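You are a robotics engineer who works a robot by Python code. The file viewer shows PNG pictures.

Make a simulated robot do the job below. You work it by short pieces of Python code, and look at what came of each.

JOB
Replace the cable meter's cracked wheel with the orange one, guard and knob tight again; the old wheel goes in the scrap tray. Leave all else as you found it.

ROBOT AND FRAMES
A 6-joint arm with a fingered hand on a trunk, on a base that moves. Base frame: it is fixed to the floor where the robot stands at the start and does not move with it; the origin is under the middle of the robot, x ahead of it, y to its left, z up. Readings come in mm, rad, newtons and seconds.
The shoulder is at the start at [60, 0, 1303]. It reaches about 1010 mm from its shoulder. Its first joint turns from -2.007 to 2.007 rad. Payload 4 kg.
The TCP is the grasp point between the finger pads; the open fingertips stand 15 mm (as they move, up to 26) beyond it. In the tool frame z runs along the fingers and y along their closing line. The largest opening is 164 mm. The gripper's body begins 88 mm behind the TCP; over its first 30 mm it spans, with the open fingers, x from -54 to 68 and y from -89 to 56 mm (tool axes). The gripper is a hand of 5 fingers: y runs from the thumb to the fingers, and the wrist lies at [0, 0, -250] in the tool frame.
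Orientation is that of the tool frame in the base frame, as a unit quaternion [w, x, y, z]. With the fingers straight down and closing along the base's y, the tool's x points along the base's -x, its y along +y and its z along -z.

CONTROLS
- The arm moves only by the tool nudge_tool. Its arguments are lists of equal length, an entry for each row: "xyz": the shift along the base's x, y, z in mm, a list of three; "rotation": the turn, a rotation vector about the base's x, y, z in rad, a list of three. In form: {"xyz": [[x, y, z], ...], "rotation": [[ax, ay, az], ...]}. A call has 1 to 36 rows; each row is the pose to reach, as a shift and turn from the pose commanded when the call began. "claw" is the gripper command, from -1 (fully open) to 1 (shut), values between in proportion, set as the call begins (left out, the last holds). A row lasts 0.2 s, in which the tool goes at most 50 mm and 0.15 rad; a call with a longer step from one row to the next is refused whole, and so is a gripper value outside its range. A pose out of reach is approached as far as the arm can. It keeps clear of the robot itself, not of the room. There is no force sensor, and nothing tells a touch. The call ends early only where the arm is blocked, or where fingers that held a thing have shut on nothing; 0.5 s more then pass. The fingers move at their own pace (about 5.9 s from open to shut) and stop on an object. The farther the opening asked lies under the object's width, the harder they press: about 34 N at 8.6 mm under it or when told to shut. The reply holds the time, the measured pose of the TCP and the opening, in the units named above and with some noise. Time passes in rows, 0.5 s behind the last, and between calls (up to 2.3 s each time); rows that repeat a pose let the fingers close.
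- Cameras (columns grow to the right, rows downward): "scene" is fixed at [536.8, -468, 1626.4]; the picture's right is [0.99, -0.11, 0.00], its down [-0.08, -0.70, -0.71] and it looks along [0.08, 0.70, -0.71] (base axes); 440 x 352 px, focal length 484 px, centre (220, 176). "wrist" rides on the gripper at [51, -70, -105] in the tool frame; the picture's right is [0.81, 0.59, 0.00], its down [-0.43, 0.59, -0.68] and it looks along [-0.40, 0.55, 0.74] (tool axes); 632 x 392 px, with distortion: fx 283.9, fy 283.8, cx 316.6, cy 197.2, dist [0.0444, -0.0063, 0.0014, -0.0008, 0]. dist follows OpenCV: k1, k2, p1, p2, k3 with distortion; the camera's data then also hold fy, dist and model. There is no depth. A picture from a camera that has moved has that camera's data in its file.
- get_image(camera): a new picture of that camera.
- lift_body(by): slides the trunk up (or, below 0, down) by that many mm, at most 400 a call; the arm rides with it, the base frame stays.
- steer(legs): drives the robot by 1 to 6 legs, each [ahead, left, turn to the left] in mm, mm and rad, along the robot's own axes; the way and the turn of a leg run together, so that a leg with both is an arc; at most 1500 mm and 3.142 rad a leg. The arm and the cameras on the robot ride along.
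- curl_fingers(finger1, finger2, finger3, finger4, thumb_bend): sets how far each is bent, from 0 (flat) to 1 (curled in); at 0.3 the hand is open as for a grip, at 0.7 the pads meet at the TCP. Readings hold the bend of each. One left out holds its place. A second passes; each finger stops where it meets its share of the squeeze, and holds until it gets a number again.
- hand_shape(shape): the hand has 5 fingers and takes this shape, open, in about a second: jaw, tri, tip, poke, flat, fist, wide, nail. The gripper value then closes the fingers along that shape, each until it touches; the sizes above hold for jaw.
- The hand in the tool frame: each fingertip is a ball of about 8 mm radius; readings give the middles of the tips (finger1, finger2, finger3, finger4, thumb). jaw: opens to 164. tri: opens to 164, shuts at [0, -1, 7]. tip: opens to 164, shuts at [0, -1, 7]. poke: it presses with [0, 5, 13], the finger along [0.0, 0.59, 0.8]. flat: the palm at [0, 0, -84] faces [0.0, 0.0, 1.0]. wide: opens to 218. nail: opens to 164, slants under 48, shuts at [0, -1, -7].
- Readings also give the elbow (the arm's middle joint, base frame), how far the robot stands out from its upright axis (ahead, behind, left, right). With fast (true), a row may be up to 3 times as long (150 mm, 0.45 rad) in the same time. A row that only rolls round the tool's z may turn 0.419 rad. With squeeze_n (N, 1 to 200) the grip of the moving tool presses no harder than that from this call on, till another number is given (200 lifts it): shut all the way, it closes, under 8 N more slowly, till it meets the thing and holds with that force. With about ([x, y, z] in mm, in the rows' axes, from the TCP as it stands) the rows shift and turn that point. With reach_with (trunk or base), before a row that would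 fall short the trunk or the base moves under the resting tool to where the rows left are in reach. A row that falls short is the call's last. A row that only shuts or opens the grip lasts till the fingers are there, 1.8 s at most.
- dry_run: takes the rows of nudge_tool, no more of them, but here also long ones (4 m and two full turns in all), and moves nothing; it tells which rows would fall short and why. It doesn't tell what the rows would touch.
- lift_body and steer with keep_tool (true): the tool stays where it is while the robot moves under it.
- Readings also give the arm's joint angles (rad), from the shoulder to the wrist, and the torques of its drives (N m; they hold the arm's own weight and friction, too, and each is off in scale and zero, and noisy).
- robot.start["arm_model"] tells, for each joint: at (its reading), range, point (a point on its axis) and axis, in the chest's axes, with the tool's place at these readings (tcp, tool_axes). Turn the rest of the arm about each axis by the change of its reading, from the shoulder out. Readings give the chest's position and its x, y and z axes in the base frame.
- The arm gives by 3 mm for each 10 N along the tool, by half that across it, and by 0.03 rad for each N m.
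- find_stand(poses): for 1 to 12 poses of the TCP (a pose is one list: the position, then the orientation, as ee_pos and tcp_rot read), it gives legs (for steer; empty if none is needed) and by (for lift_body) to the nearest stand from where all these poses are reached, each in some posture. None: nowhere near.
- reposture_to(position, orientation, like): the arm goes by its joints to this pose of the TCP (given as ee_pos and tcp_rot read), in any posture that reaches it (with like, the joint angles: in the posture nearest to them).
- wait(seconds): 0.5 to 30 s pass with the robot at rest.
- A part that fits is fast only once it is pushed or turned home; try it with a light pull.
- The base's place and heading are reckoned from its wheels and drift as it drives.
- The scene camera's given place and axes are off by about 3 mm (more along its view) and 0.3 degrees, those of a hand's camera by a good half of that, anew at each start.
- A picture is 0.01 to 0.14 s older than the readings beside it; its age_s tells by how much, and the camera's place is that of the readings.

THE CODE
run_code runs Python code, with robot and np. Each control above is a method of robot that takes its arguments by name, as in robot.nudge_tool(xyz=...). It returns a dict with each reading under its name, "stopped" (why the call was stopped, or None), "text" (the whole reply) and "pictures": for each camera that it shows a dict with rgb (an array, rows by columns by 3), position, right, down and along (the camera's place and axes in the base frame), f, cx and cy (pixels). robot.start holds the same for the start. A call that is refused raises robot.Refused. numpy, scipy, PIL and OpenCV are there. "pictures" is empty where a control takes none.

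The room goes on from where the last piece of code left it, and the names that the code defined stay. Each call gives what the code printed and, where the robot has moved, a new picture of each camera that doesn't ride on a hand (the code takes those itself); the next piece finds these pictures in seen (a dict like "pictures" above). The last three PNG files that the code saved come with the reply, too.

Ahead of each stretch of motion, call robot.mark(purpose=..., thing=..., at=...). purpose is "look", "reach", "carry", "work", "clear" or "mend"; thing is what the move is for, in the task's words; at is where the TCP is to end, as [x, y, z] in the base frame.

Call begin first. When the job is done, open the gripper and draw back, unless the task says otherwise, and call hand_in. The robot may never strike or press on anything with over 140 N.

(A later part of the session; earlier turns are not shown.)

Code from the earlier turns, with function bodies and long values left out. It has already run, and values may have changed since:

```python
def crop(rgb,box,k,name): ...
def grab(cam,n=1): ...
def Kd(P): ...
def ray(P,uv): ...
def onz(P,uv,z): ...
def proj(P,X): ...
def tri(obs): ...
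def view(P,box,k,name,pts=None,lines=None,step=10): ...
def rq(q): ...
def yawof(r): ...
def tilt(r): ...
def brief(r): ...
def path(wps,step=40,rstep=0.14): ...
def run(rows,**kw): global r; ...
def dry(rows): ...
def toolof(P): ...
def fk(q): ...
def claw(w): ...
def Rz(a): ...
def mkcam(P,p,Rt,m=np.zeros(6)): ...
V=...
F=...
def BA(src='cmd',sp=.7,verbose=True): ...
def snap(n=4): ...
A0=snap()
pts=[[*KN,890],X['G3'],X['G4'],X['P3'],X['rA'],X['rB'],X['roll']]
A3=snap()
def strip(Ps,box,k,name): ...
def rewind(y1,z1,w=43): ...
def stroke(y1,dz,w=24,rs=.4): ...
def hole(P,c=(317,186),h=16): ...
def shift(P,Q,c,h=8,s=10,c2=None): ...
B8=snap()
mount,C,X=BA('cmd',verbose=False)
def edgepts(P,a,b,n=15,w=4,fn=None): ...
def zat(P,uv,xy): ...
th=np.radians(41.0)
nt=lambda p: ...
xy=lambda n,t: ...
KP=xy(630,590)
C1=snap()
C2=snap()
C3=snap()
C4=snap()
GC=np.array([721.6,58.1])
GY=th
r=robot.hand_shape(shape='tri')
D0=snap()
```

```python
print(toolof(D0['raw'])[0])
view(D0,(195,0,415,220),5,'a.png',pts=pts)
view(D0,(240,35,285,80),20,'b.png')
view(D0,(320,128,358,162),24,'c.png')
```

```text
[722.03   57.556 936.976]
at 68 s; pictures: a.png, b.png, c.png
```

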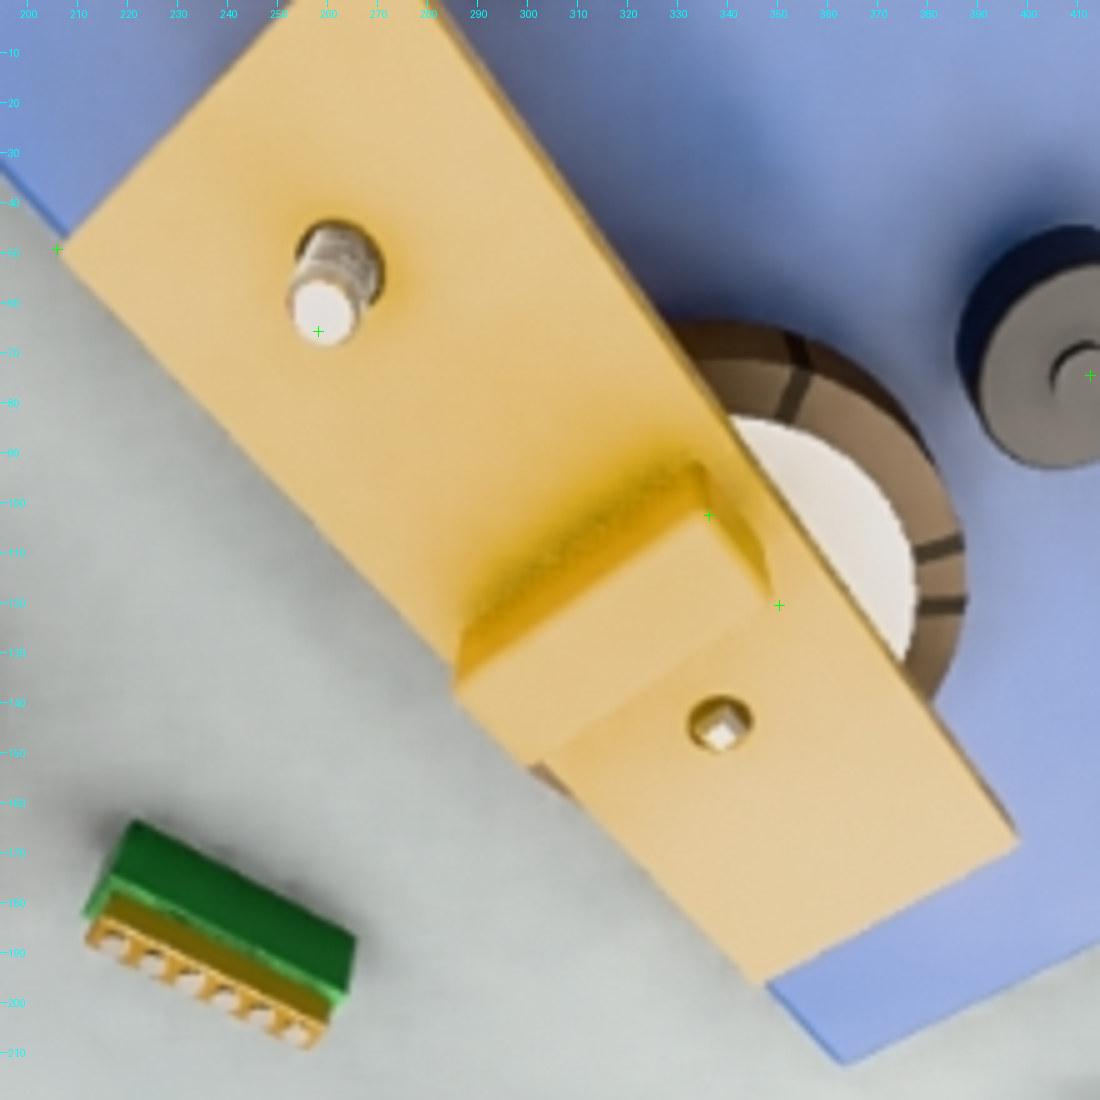

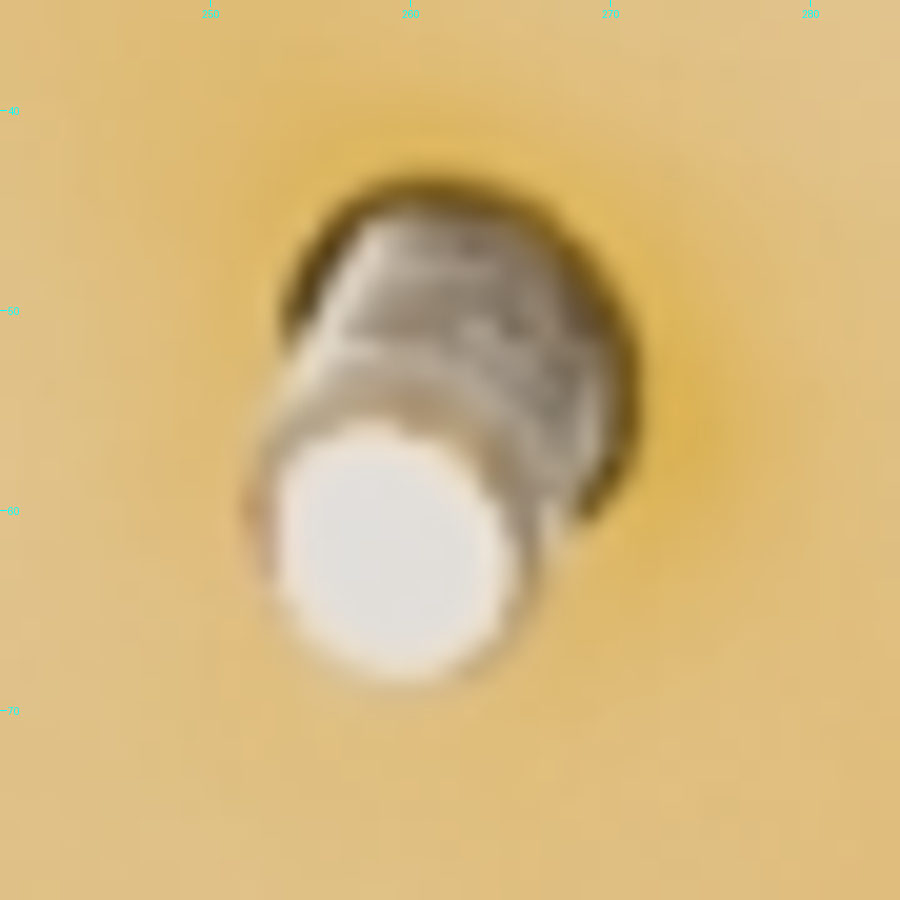

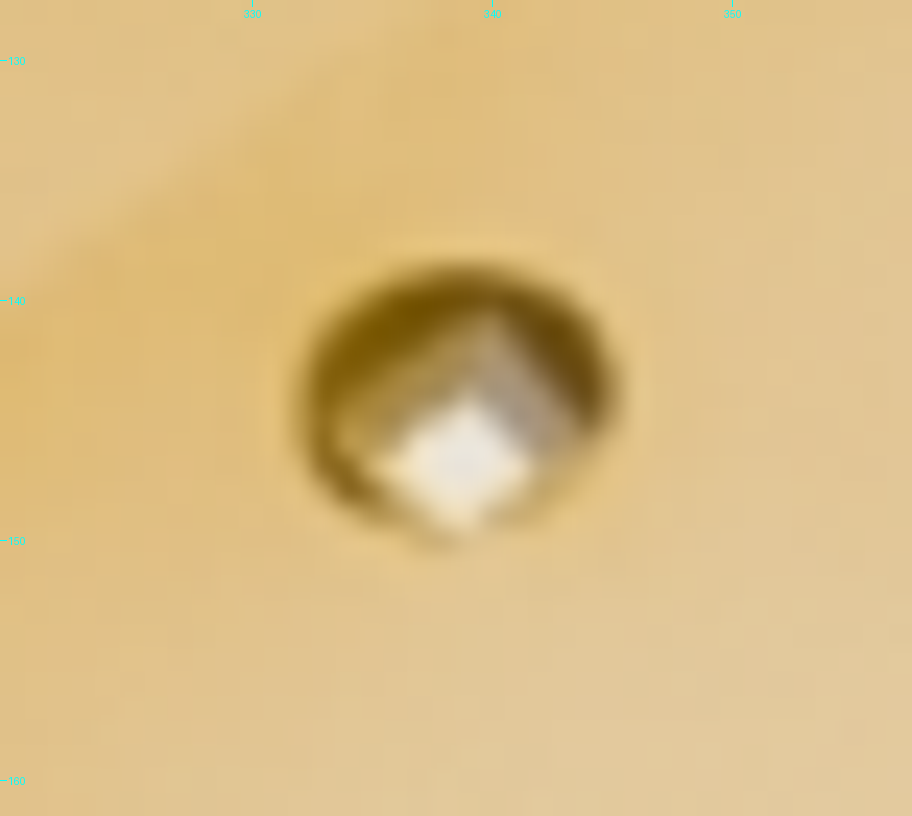

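```python
def addv(k,Q,dz=0): V[k]=dict(P=Q['raw'],cmd=Q['cmd']+[0,0,dz],ee=np.array(Q['r']['ee_pos']))
addv(5,A0); addv(6,A3,-1.5); addv(7,D0,1.5); addv(8,B8)
F['knob'][0][5]=(317.7,185.4)
F['G4'][0][5]=(373.8,166); F['G3'][0][5]=(314,103.5); F['G3'][0][7]=(206.3,50); F['G3'][0][8]=(280.3,108)
F['rA'][0].update({5:(288.5,236.5),7:(335.8,101.5)}); F['rB'][0].update({5:(272,246),7:(349.5,120)}); F['rC'][0][7]=(285,137)
F['roll'][0].update({7:(410.8,75.2),8:(362.7,224.5)})
F['sh']=({3:(224.4,15.7),7:(338.7,146.8),6:(451.7,53.7),8:(287,239)},.3)
F['hs']=({3:(225.6,14.3),7:(338.5,144.2)},.3)
F['G1']=({1:(372,280.5),7:(398.4,167.7)},.6)
F['G2']=({1:(343,293),7:(346,197),8:(247.5,264)},.6)
F['P2']=({7:(363.3,212.8)},.6); del F['P2']
F['nw']=({1:(298.3,325.8),7:(282,278.7)},.6)
for s_ in ('mix','cmd'): mount,C,X=BA(s_)
zg=np.mean([X[k][2] for k in ('G1','G2','G3','G4','hs')]); print(zg)
print('stud hole',onz(C[7],(262.5,52.8),zg),onz(C[7],(253.4,52.8),zg),'stud top',zat(C[7],(259,62),X['knob'][:2]))
print('shaft hole',onz(C[7],(338.5,144.2),zg),onz(C[7],(332,144.2),zg))
for k in ('G1','G2','G3','G4','hs','sh','knob','rA','rB','rC'): print(k,nt(X[k]))
q=np.array([onz(C[3],uv,X['sh'][2]-3) for uv in [(223.7,5.3),(233.7,16),(226.8,24.7),(216.8,14.5)]]); print(q,[(np.linalg.norm(q[i]-q[i-1]),np.degrees(np.arctan2(*(q[i]-q[i-1])[1::-1]))%90) for i in range(4)])
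```

```text
mix cost 39.82771874076222 mount [ 0.29  -1.29  -0.011] [-0.897  1.999  1.268]
   1 [0.274 0.289 0.412] [ 0.153 -0.184 -0.177]
   2 [-0.022  0.204  0.301] [ 0.312  0.323 -0.18 ]
   3 [ 0.371 -0.033 -0.079] [ 0.038 -0.466 -0.492]
   4 [-0.137  0.216 -0.522] [-0.161  0.079  0.122]
   5 [-0.472  0.595 -0.619] [-0.178 -0.196  0.431]
   6 [-0.158 -0.261 -0.16 ] [-0.059 -0.026  0.1  ]
   7 [-0.257 -0.27   0.125] [-0.256  0.069 -0.222]
   8 [ 0.4   -0.738  0.541] [0.608 0.251 0.135]
   knob [754.342  22.375 889.115]
   G4 [750.261  -8.286 868.722]
   G3 [785.563  23.688 868.786]
   P3 [816.177  19.475 819.282]
   rA [711.928  39.915 884.825]
   rB [702.057  50.649 884.273]
   rC [740.747  66.003 884.41 ]
   roll [658.747  35.631 842.652]
   sh [704.111  77.513 872.125]
   hs [703.952  77.483 868.777]
   G1 [655.944  94.496 868.316]
   G2 [690.506 127.354 868.068]
   nw [745.412 306.775 838.039]
cmd cost 40.07408674370965 mount [-0.    -0.623 -0.022] [-0.465  1.686  1.737]
   1 [0.389 0.378 0.237] [-0.036 -0.255 -0.315]
   2 [ 0.433 -0.166  0.461] [ 0.203  0.172 -0.291]
   3 [-0.382  0.427 -0.279] [ 0.177 -0.327 -0.454]
   4 [-0.271 -0.288 -0.406] [-0.261  0.104  0.151]
   5 [ 0.127  0.185 -1.008] [-0.195 -0.21   0.434]
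   6 [-0.178  0.119 -0.006] [0.007 0.011 0.017]
   7 [-0.179 -0.013  0.293] [-0.173  0.064 -0.191]
   8 [ 0.059 -0.643  0.707] [0.629 0.28  0.238]
   knob [754.395  22.593 889.742]
   G4 [750.305  -7.836 869.428]
   G3 [785.396  23.859 869.522]
   P3 [815.894  19.636 820.188]
   rA [712.269  40.003 885.458]
   rB [702.474  50.662 884.914]
   rC [740.906  65.895 885.028]
   roll [659.379  35.757 843.454]
   sh [704.504  77.327 872.765]
   hs [704.347  77.306 869.454]
   G1 [656.675  94.105 869.16 ]
   G2 [691.003 126.848 868.793]
   nw [745.64  304.01  839.592]
869.271389083777
stud hole [754.846  22.625 869.271] [759.879  23.095 869.271] stud top [754.571  22.507 884.951]
shaft hole [704.393  77.413 869.271] [708.953  77.793 869.271]
G1 [557.338 359.796]
G2 [604.726 357.606]
G3 [608.399 497.259]
G4 [561.122 498.158]
hs [582.294 403.75 ]
sh [582.427 403.837]
knob [584.171 477.876]
rA [563.8 437.1]
rB [563.401 422.629]
rC [602.4   436.347]
[[704.264  81.181 869.765]
 [708.427  76.716 869.765]
 [704.018  72.739 869.765]
 [699.831  77.156 869.765]] [(np.float64(5.987448453274526), np.float64(42.23148033604871)), (np.float64(6.103809211965895), np.float64(42.99872136554915)), (np.float64(5.93779863266243), np.float64(42.06190505986689)), (np.float64(6.087106798975592), np.float64(43.4684806568261))]
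at 68 s; pictures: none, as the robot has not moved
```

```python
GY=np.radians(42.4); GG=np.array([720.5,59.4]); SH=np.array([704.45,77.35]); ST=np.array([754.45,22.55])
run(path([[*GG,906,GY]],step=2),claw=claw(29)); print(r['fingertips'],r['chest position'])
D1=snap(); print(toolof(D1['raw'])[0])
view(D1,(180,10,460,280),4,'a.png',pts=[X[k] for k in ('G1','G2','G3','G4','sh','rA','rB','rC','roll')]+[[*ST,885]],step=20)
```

```text
t 71.7 stop None pos [720.1, 58.4, 906.8] cmd [720.5  59.4 906. ] yaw 0.743 cmd 0.740 tilt [-0.006 -0.002] w 28.7
   q [0.269, 0.803, 0.0, 1.967, 0.002, 0.375, -1.873] tau [0.31, -19.52, -0.51, -4.58, -0.07, 0.13, 0.04]
[[113.0, -37.1, -11.4], [12.4, 18.0, 7.5], [-13.4, 18.2, 5.4], [-111.0, -36.2, -8.5], [0.2, -23.4, 6.9]] [256.8, -178.9, 1303.4]
[719.477  58.868 906.248]
at 72 s; pictures: scene, a.png
```

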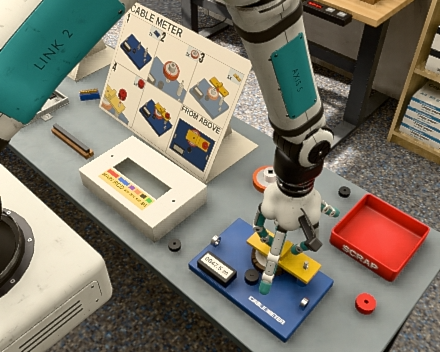

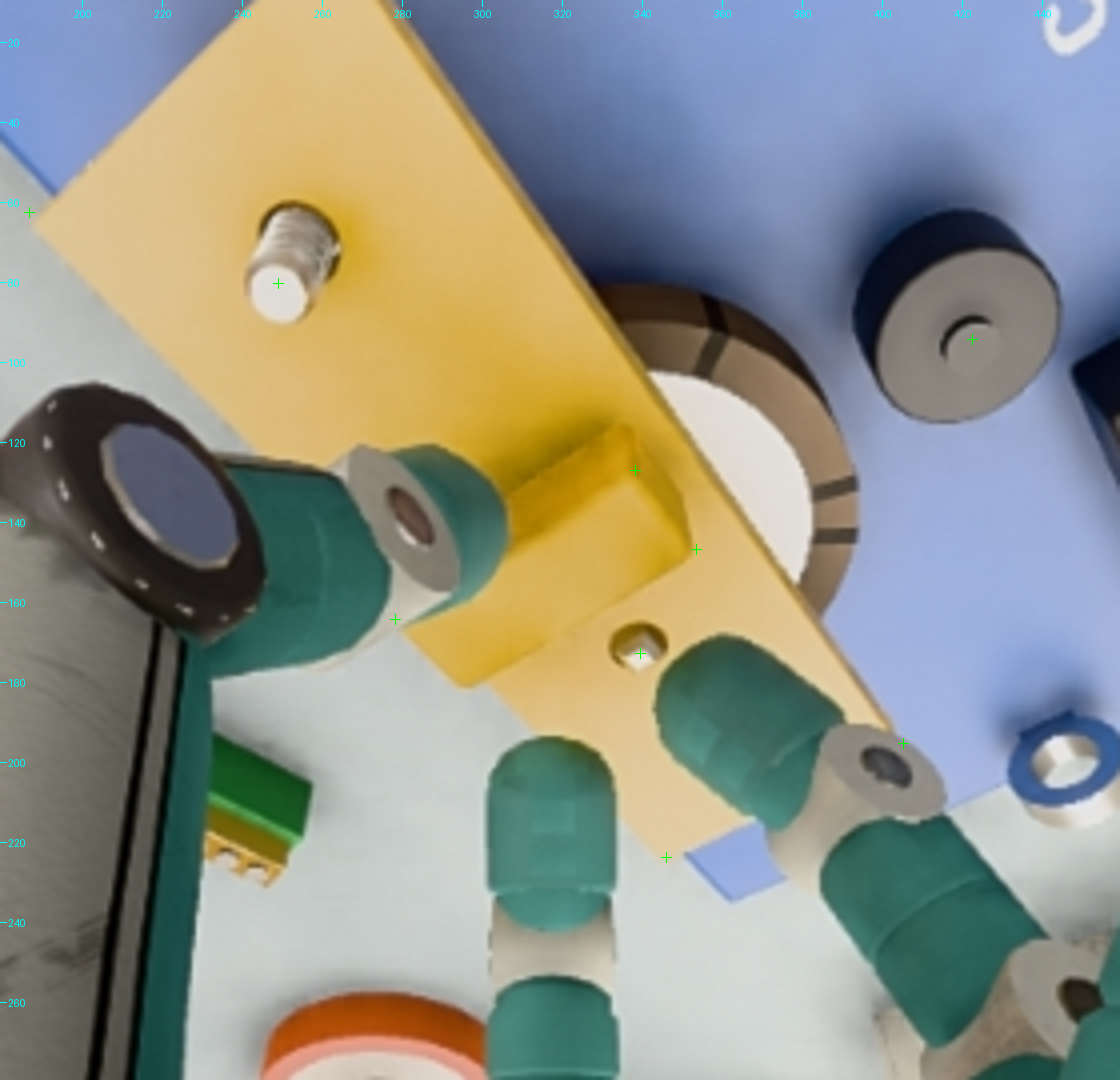

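```python
run(path([[*GG,885.5,GY]],step=7)); D2=snap()
run([[*GG,885.5,GY]],claw=claw(3),squeeze_n=20); D3=snap(); print(r['fingertips'])
GP=[X[k] for k in ('G1','G2','G3','G4','sh','rA','rB','rC','roll')]+[[*ST,885]]
view(D2,(160,10,460,280),4,'a.png',pts=GP,step=20)
view(D3,(160,10,460,280),4,'b.png',pts=GP,step=20)
```

```text
t 72.7 stop None pos [719.4, 59.5, 887.7] cmd [720.5  59.4 885.5] yaw 0.743 cmd 0.740 tilt [-0.006 -0.002] w 28.8
   q [0.269, 0.855, 0.0, 1.943, 0.002, 0.347, -1.873] tau [0.45, -20.3, -0.3, -4.36, -0.06, 0.05, 0.0]
t 74.2 stop None pos [719.3, 59.4, 887.5] cmd [720.5  59.4 885.5] yaw 0.743 cmd 0.740 tilt [-0.006 -0.002] w 16.2
   q [0.269, 0.855, 0.0, 1.943, 0.002, 0.346, -1.873] tau [0.4, -20.38, -0.46, -4.58, -0.05, 0.13, -0.03]
[[102.3, -32.9, -2.6], [7.2, 11.9, 6.4], [-7.1, 11.4, 5.5], [-102.4, -33.2, -2.3], [-0.2, -14.1, 6.4]]
at 74 s; pictures: scene, a.png, b.png
```

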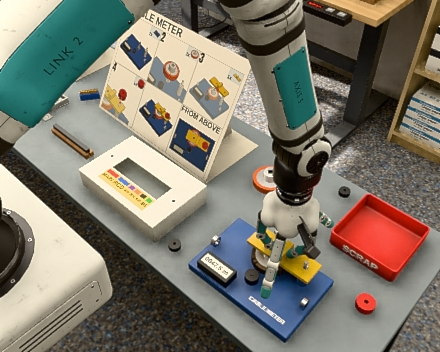

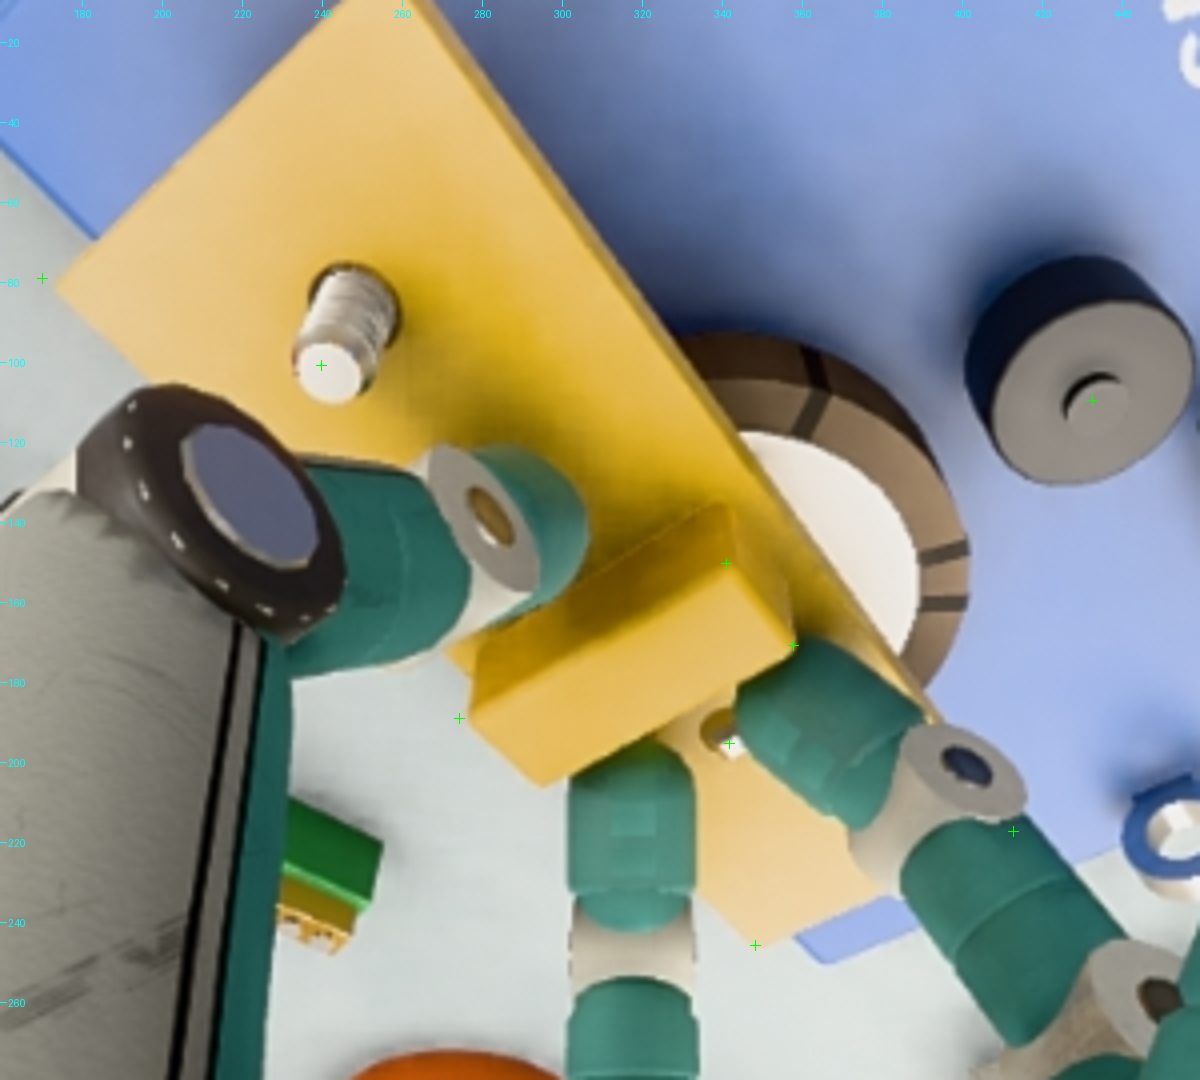

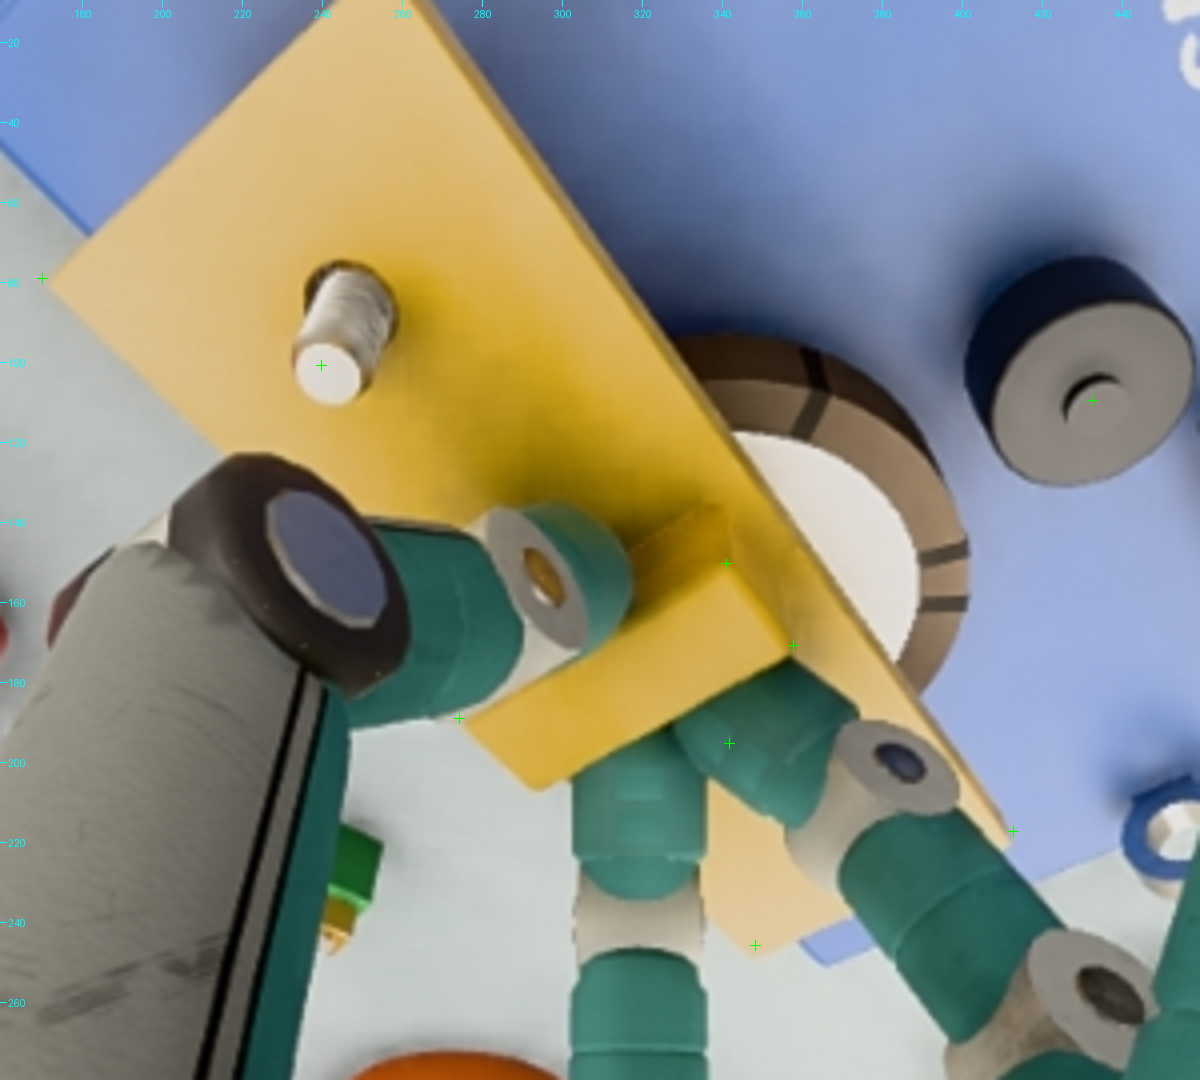

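```python
GPK=xy(515,587); GPY=-0.48
robot.mark(purpose='carry',thing='guard',at=[*GPK,826])
run(path([[*GG,913,GY]],step=5)); D4=snap()
view(D4,(160,10,460,280),4,'a.png',pts=GP,step=20)
print(shift(D3,D4,(173,81),8),shift(D3,D4,(349,246),6),shift(D3,D4,(294,204),6))
```

```text
t 75.8 stop None pos [720.8, 59.7, 914.1] cmd [720.5  59.4 913. ] yaw 0.743 cmd 0.740 tilt [-0.006 -0.002] w 16.7
   q [0.269, 0.787, 0.0, 1.969, 0.002, 0.389, -1.873] tau [0.03, -19.97, -0.34, -5.2, -0.18, 0.19, 0.06]
(array([-0.375,  0.125]), 0.92) (array([0.375, 0.375]), 1.0) (array([-0.375, -0.25 ]), 1.0)
at 76 s; pictures: scene, a.png
```

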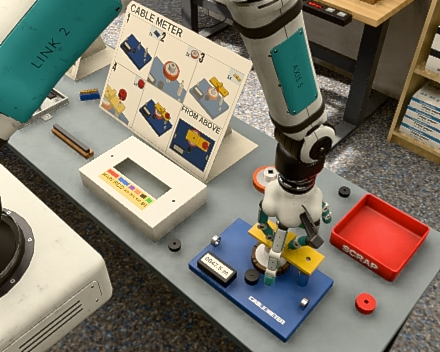

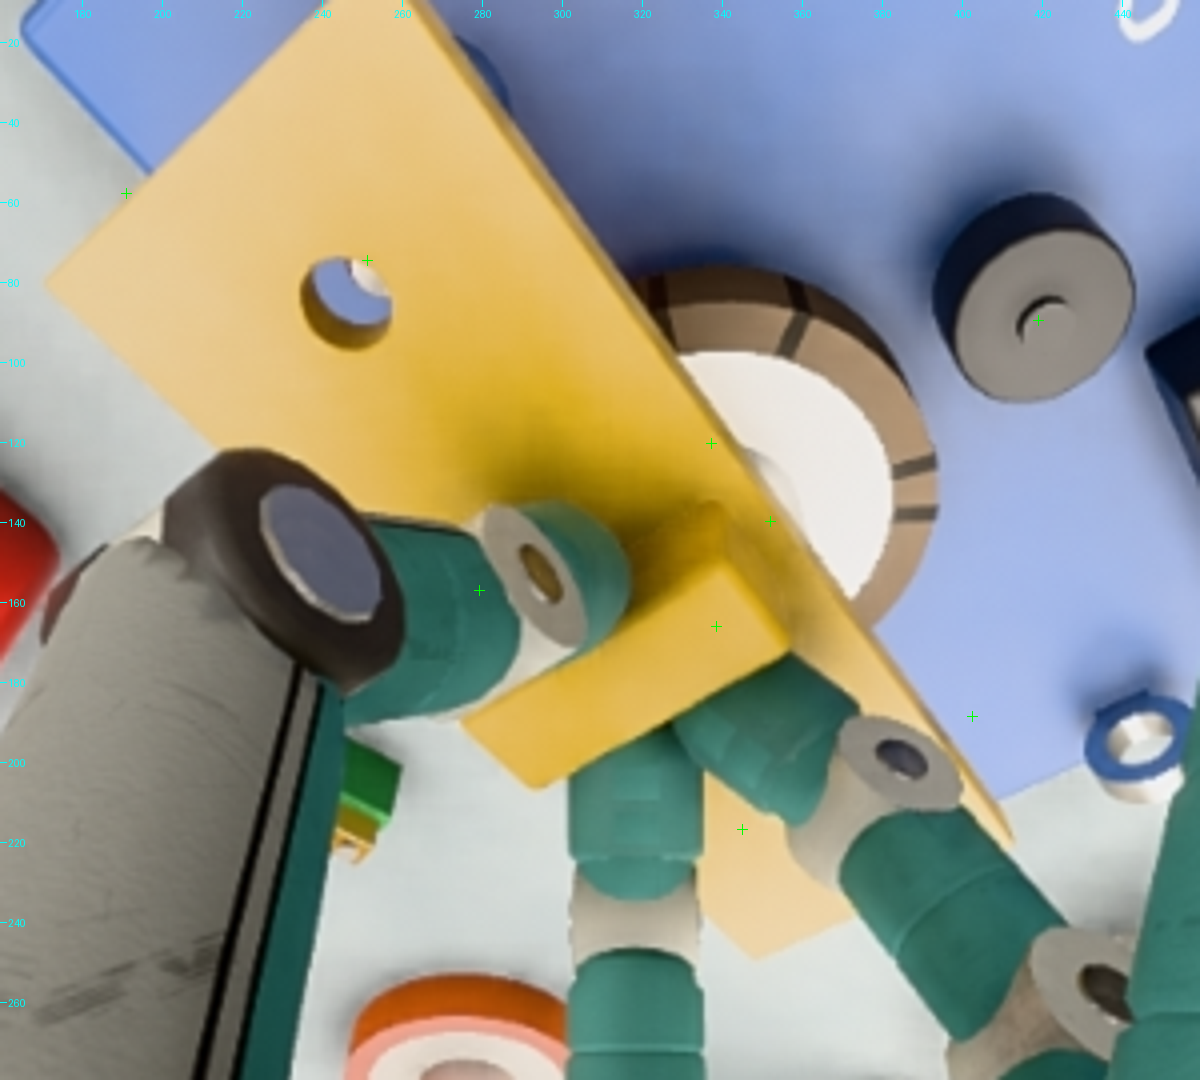

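```python
run(path([[*(GG*.93+GPK*.07),924,GY-.12],[*(GG*.1+GPK*.9),918,GPY+.28],[*GPK,880,GPY],[*GPK,835,GPY,23],[*GPK,825,GPY,4]],rstep=.148)); D5=snap()
print(shift(D4,D5,(246,85),14),shift(D4,D5,(349,246),6),toolof(D5['raw'])[0])
view(D5,(0,0,632,392),2,'a.png',step=40)
```

```text
t 79.0 stop None pos [774.5, -105.9, 824.7] cmd [ 773.8 -105.1  825. ] yaw -0.478 cmd -0.480 tilt [-0.001 -0.004] w 15.8
   q [0.637, 1.025, 0.0, 1.829, -0.005, 0.288, -1.014] tau [0.21, -21.73, -0.63, -4.0, -0.21, 0.22, 0.05]
(array([-0.75 , -1.125]), 0.68) (array([ 0.75, -1.75]), 0.7) [ 774.661 -107.469  825.38 ]
at 79 s; pictures: scene, a.png
```

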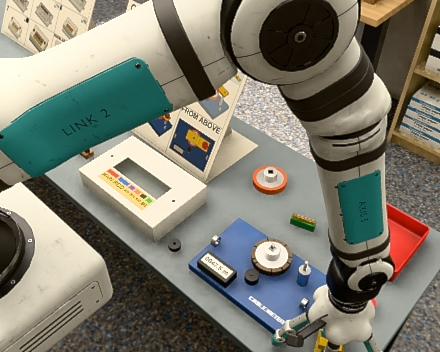

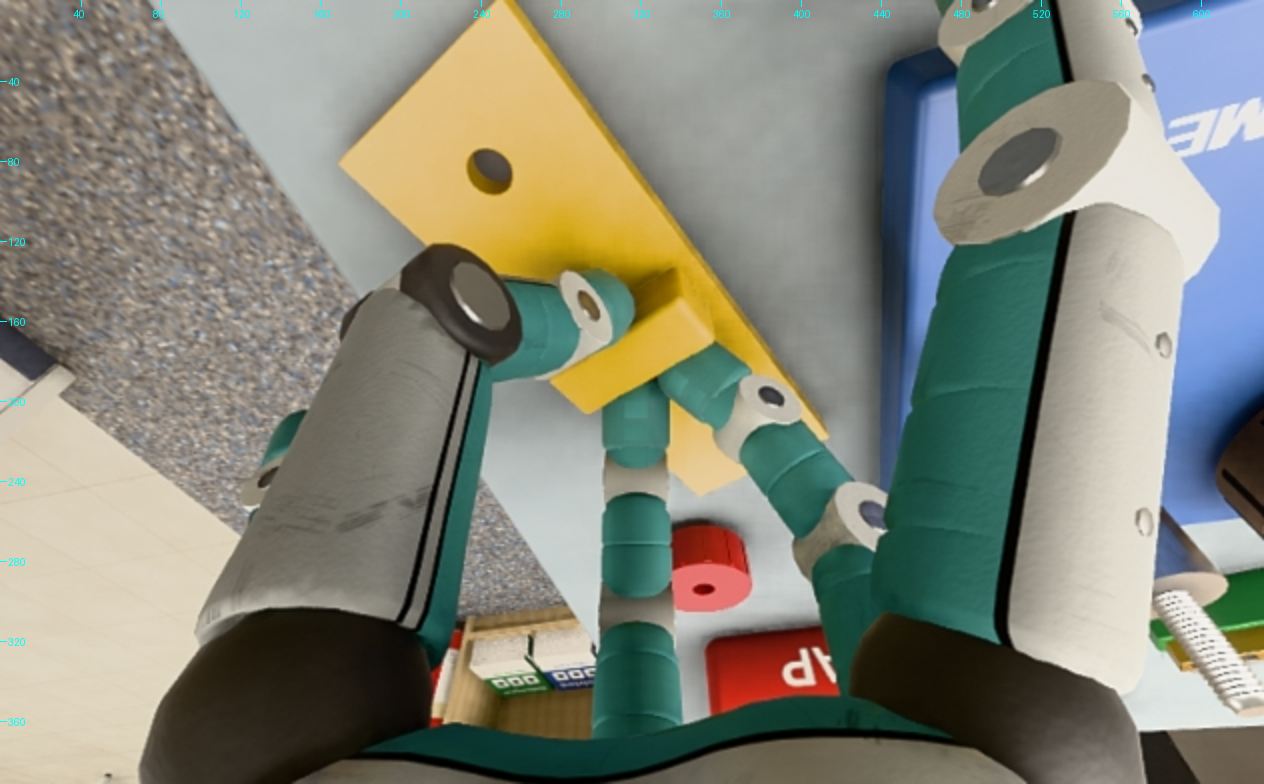

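```python
robot.mark(purpose='clear',thing='guard',at=[*GPK,870])
run([[*GPK,825,GPY]]+path([[*GPK,845,GPY,10],[*GPK,870,GPY]]).tolist(),claw=claw(30)); D6=snap()
WY=0.1
robot.mark(purpose='reach',thing='cracked wheel',at=[*SH,860])
run(path([[*(GPK*.9+SH*.1),915,GPY+.14],[*(GPK*.3+SH*.7),922,WY-.14],[*SH,905,WY]]),claw=claw(50)); E0=snap()
view(D6,(0,0,632,392),2,'a.png',step=40)
view(E0,(160,10,460,280),4,'b.png',pts=[X['sh'],X['roll'],[*ST,885]],step=20)
view(E0,(282,105,352,175),14,'c.png',pts=[X['sh']])
```

```text
t 81.0 stop None pos [772.8, -104.8, 869.9] cmd [ 773.8 -105.1  870. ] yaw -0.478 cmd -0.480 tilt [-0.    -0.002] w 30.6
   q [0.637, 0.908, 0.0, 1.895, -0.003, 0.339, -1.014] tau [0.12, -20.67, -0.43, -4.47, -0.19, 0.19, 0.07]
t 82.9 stop None pos [703.0, 78.6, 905.4] cmd [704.4  77.4 905. ] yaw 0.104 cmd 0.100 tilt [0. 0.] w 50.2
   q [0.216, 0.796, 0.0, 1.99, 0.007, 0.354, -1.185] tau [0.52, -19.24, -0.2, -4.47, -0.07, 0.07, 0.03]
at 83 s; pictures: scene, a.png, b.png, c.png
```

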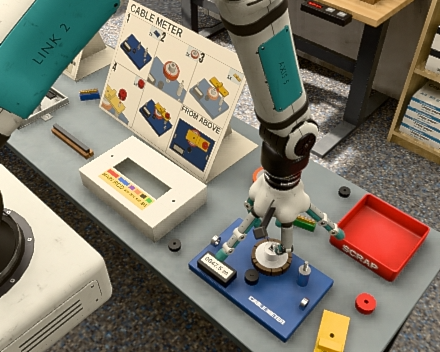

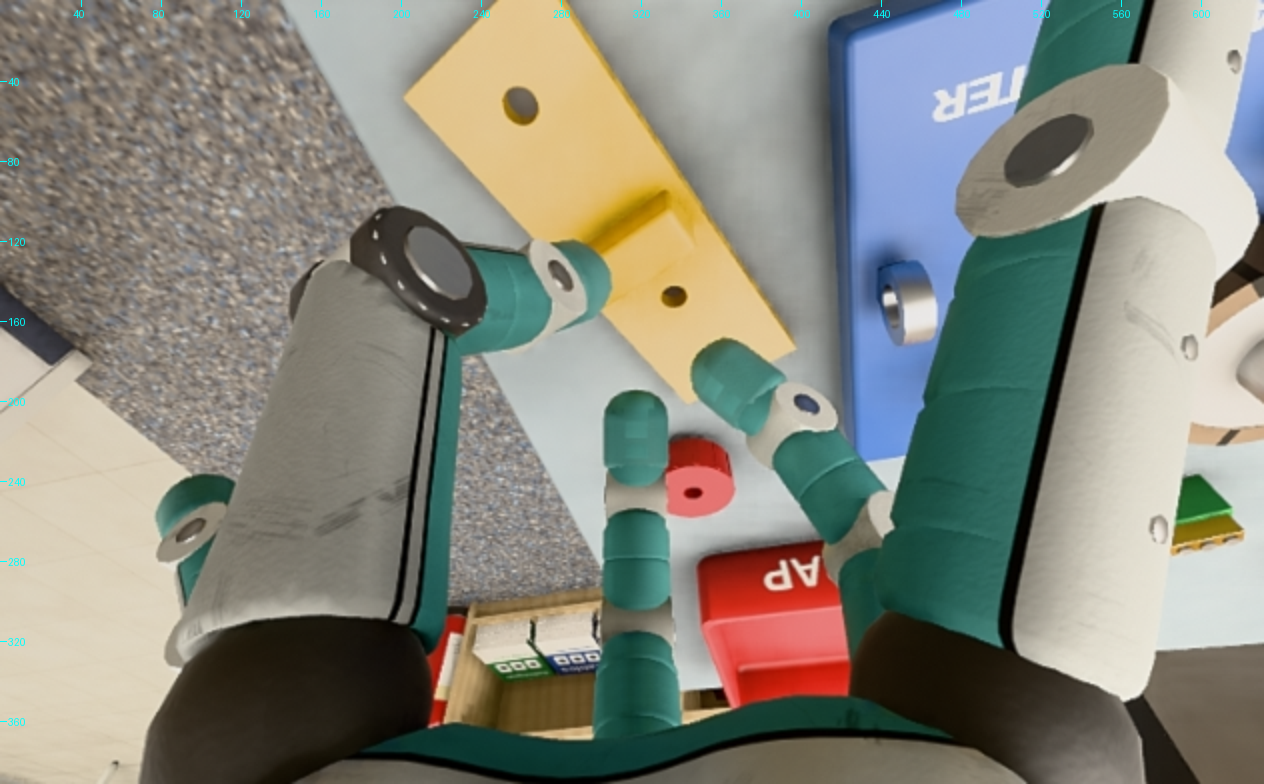

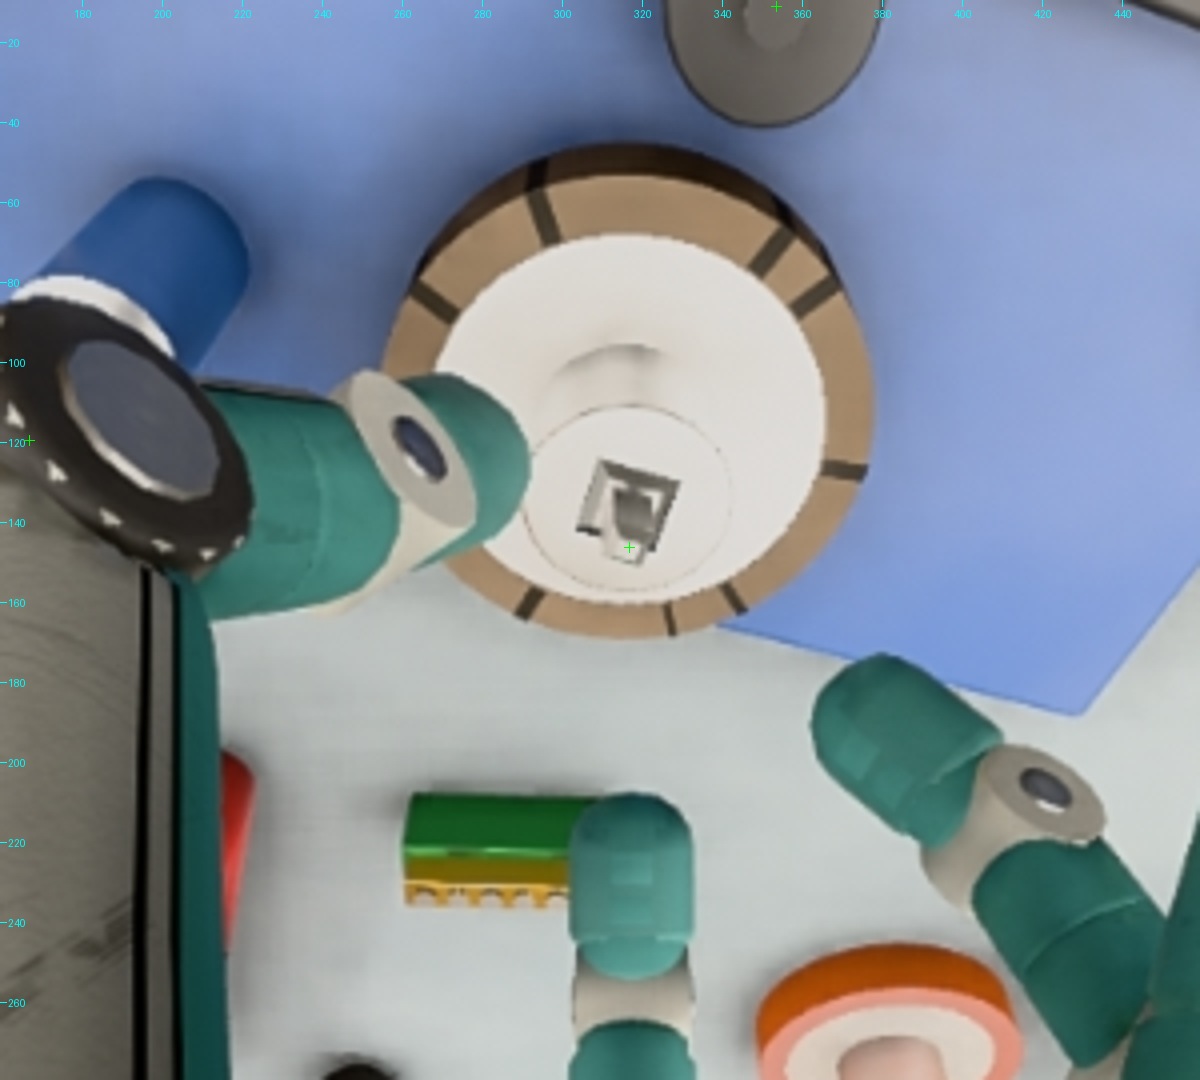

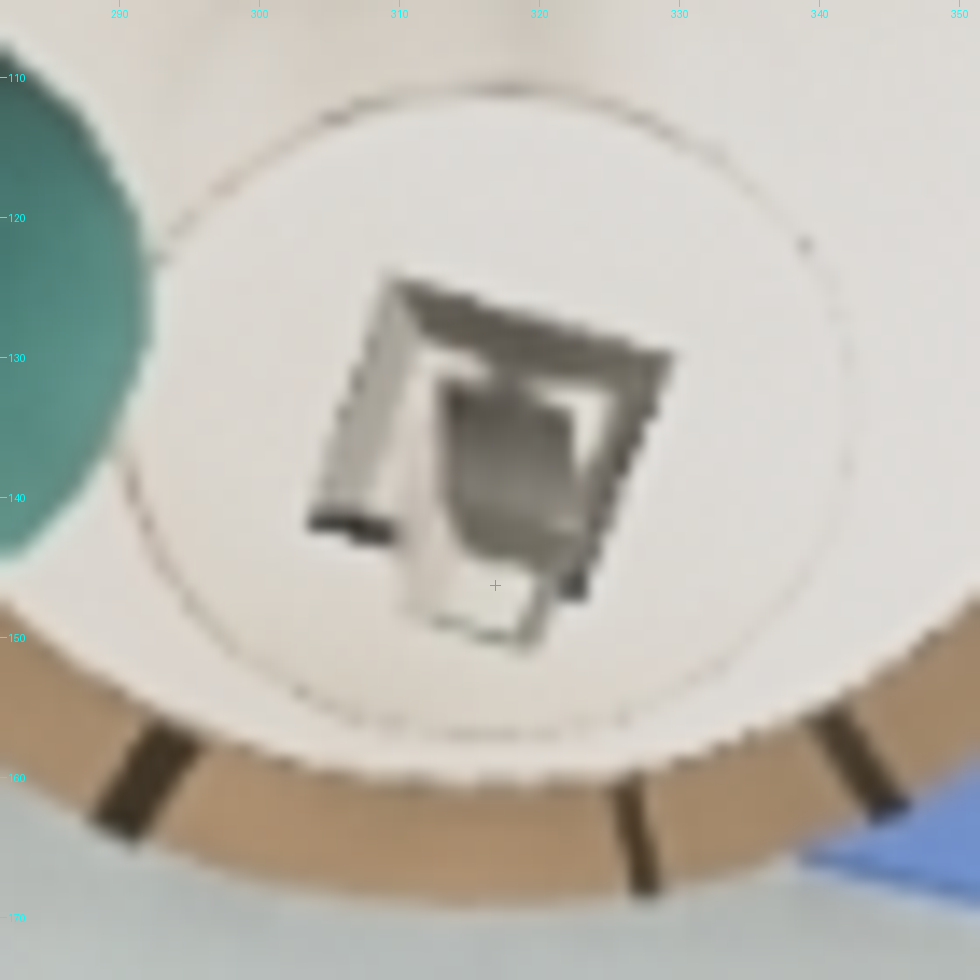

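```python
s_=onz(E0,(316,146.8),872.7); print('shaft top',s_)
h_=zat(E0,(316.3,136.2),s_[:2]); print('hub',h_)
def sq(P,uvs,z):
    q=np.array([onz(P,uv,z) for uv in uvs]); print(q.mean(0),[(round(np.linalg.norm(q[i]-q[i-1]),2),round(np.degrees(np.arctan2(*(q[i]-q[i-1])[1::-1]))%90,1)) for i in range(4)])
sq(E0,[(309.3,123.8),(329.8,129.8),(323,147.8),(303.2,142.3)],h_[2])
a=onz(E0,(316.3,110.8),h_[2]); b=onz(E0,(316.3,157),h_[2]); print('hub dia',np.linalg.norm(a-b),(a+b)/2,'foot',zat(E0,(316.3,95.5),a[:2]))
for z in (838,840,842,844):
    a=onz(E0,(316.3,53),z); b=onz(E0,(316.3,169.3),z); print(z,np.linalg.norm(a-b),(a+b)/2,zat(E0,(316.3,45),a[:2]))
```

```text
shaft top [705.118  77.362 872.7  ]
hub [704.936  77.467 861.199]
[704.916  77.464 861.199] [(np.float64(12.82), np.float64(42.2)), (np.float64(12.5), np.float64(41.9)), (np.float64(12.84), np.float64(42.8)), (np.float64(12.63), np.float64(41.9))]
hub dia 30.757912235863344 [704.656  76.988 861.199] foot [696.86   63.731 840.861]
838 80.6290837824109 [705.672  78.914 838.   ] [685.352  44.094 822.699]
840 79.69137872403198 [705.157  78.014 840.   ] [685.074  43.599 824.877]
842 78.7536736656531 [704.642  77.114 842.   ] [684.795  43.104 827.055]
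844 77.81596860727424 [704.128  76.214 844.   ] [684.517  42.609 829.233]
at 83 s; pictures: none, as the robot has not moved
```

```python
SH=np.array([704.8,77.4])
run(path([[*SH,860,WY]],step=12),claw=claw(42)); E1=snap()
run([[*SH,860,WY]],claw=claw(16),squeeze_n=24); E2=snap(); print(r['fingertips'])
TR=xy(783,527); print(TR)
robot.mark(purpose='carry',thing='cracked wheel',at=[*TR,842])
run(path([[*SH,868,WY]],step=3)); E3=snap()
strip([E1,E2,E3],(272,130,362,225),4.5,'a.png')
view(E3,(160,10,460,280),4,'b.png',pts=[X['sh'],X['roll'],[*ST,885]],step=20)
```

```text
t 84.2 stop None pos [703.4, 78.4, 860.4] cmd [704.8  77.4 860. ] yaw 0.100 cmd 0.100 tilt [-0.002  0.004] w 42.3
   q [0.218, 0.916, 0.0, 1.932, 0.016, 0.293, -1.194] tau [0.47, -20.36, -0.46, -3.77, -0.13, 0.04, 0.05]
t 86.2 stop None pos [703.5, 78.1, 860.4] cmd [704.8  77.4 860. ] yaw 0.100 cmd 0.100 tilt [-0.002  0.004] w 32.5
   q [0.218, 0.916, 0.0, 1.934, 0.016, 0.291, -1.196] tau [0.7, -21.22, -0.26, -4.74, -0.04, 0.04, 0.03]
[[98.8, -32.6, 1.0], [13.0, 17.6, 4.9], [-13.5, 18.2, 4.9], [-95.2, -31.0, 2.2], [-0.1, -20.3, 5.2]]
[936.681 115.962]
t 87.2 stop None pos [705.2, 78.3, 868.1] cmd [704.8  77.4 868. ] yaw 0.100 cmd 0.100 tilt [-0.004  0.004] w 31.8
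   q [0.218, 0.897, 0.0, 1.939, 0.016, 0.305, -1.194] tau [0.37, -22.51, -0.15, -7.08, -0.09, -0.66, 0.02]
at 87 s; pictures: scene, a.png, b.png
```

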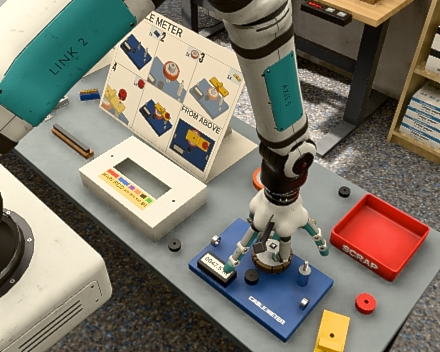

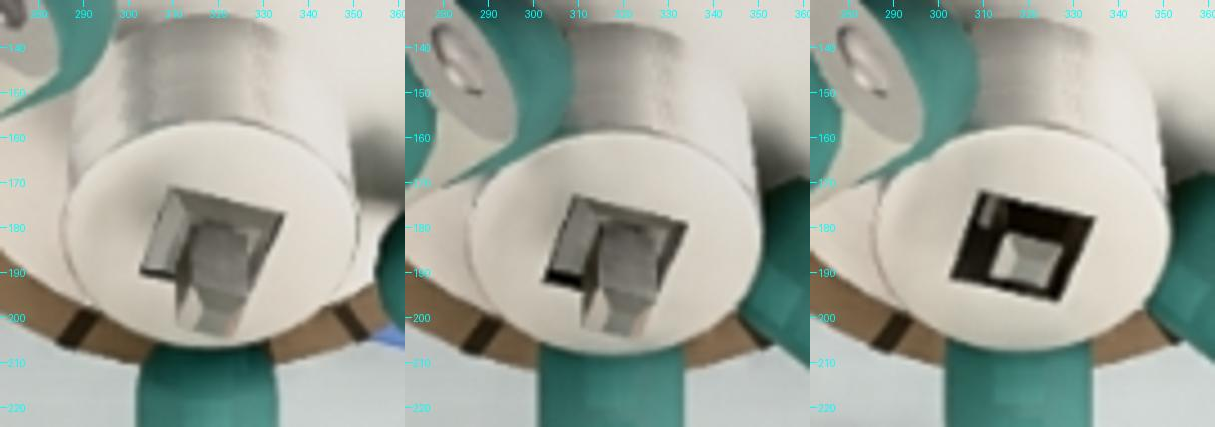

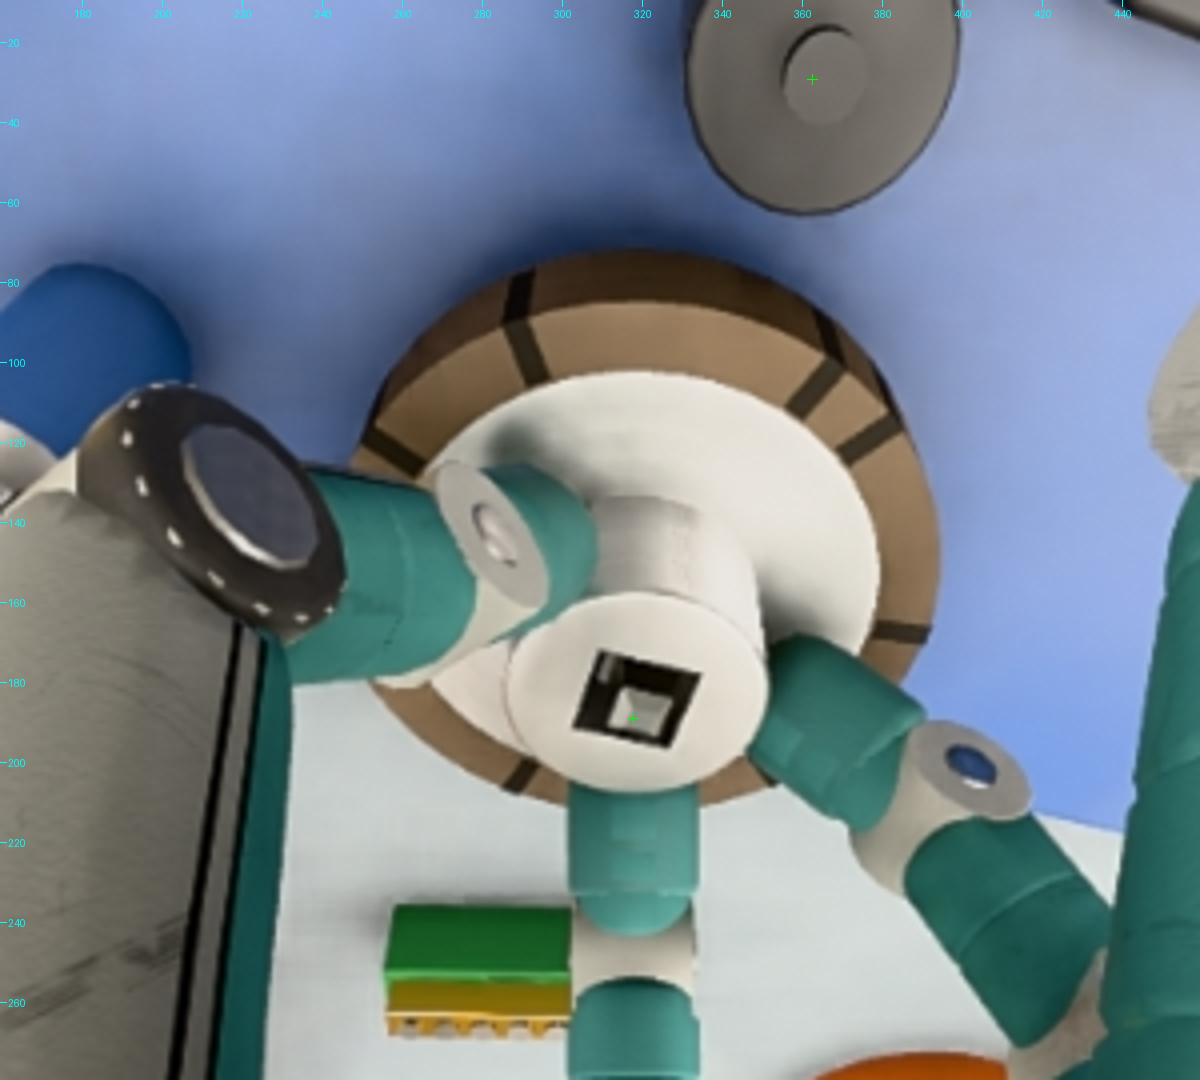

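```python
TR=xy(784,530); TY=0.72
run(path([[704.4,77.2,912,WY]],step=6)); E4=snap()
assert abs(r['ee_pos'][2]-912)<3.5 and r['grip_width']>28
print(shift(E3,E4,(318,184),20))
rows=path([[*(SH*.97+TR*.03),932,WY+.05],[*(SH*.2+TR*.8),930,TY-.1],[*TR,900,TY],[*TR,850,TY,20],[*TR,839,TY,4]])
print(dry(rows)); run(rows); E5=snap(); print(shift(E3,E5,(318,184),20))
view(E4,(160,10,460,280),4,'a.png',pts=[X['sh'],X['roll'],[*ST,885]],step=20)
view(E5,(0,0,632,392),2,'b.png',step=40)
S2=grab('scene',6); view(S2,(235,215,335,300),10,'c.png')
```

```text
t 89.8 stop None pos [705.6, 77.4, 912.1] cmd [704.4  77.2 912. ] yaw 0.100 cmd 0.100 tilt [-0.002  0.004] w 31.1
   q [0.22, 0.778, 0.0, 1.995, 0.012, 0.368, -1.192] tau [0.74, -19.47, -0.35, -5.41, -0.07, 0.15, -0.05]
(array([-0.625,  0.5  ]), 0.91)
every row is in reach
fingertips at the last pose, as now bent (base frame): [[887.0, 27.0, 837.0], [918.0, 119.0, 833.0], [937.0, 135.0, 834.0], [1025.0, 152.0, 833.0], [953.0, 99.0, 834.0]]
t 93.0 stop None pos [939.3, 113.6, 839.4] cmd [939.4 114.4 839. ] yaw 0.719 cmd 0.720 tilt [-0.004  0.   ] w 31.1
   q [0.333, 1.393, 0.0, 0.892, 0.002, 0.857, -1.913] tau [0.76, -27.51, -0.5, -9.13, -0.11, 0.16, 0.0]
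(array([-0.625,  0.375]), 0.89)
at 93 s; pictures: scene, a.png, b.png, c.png
```

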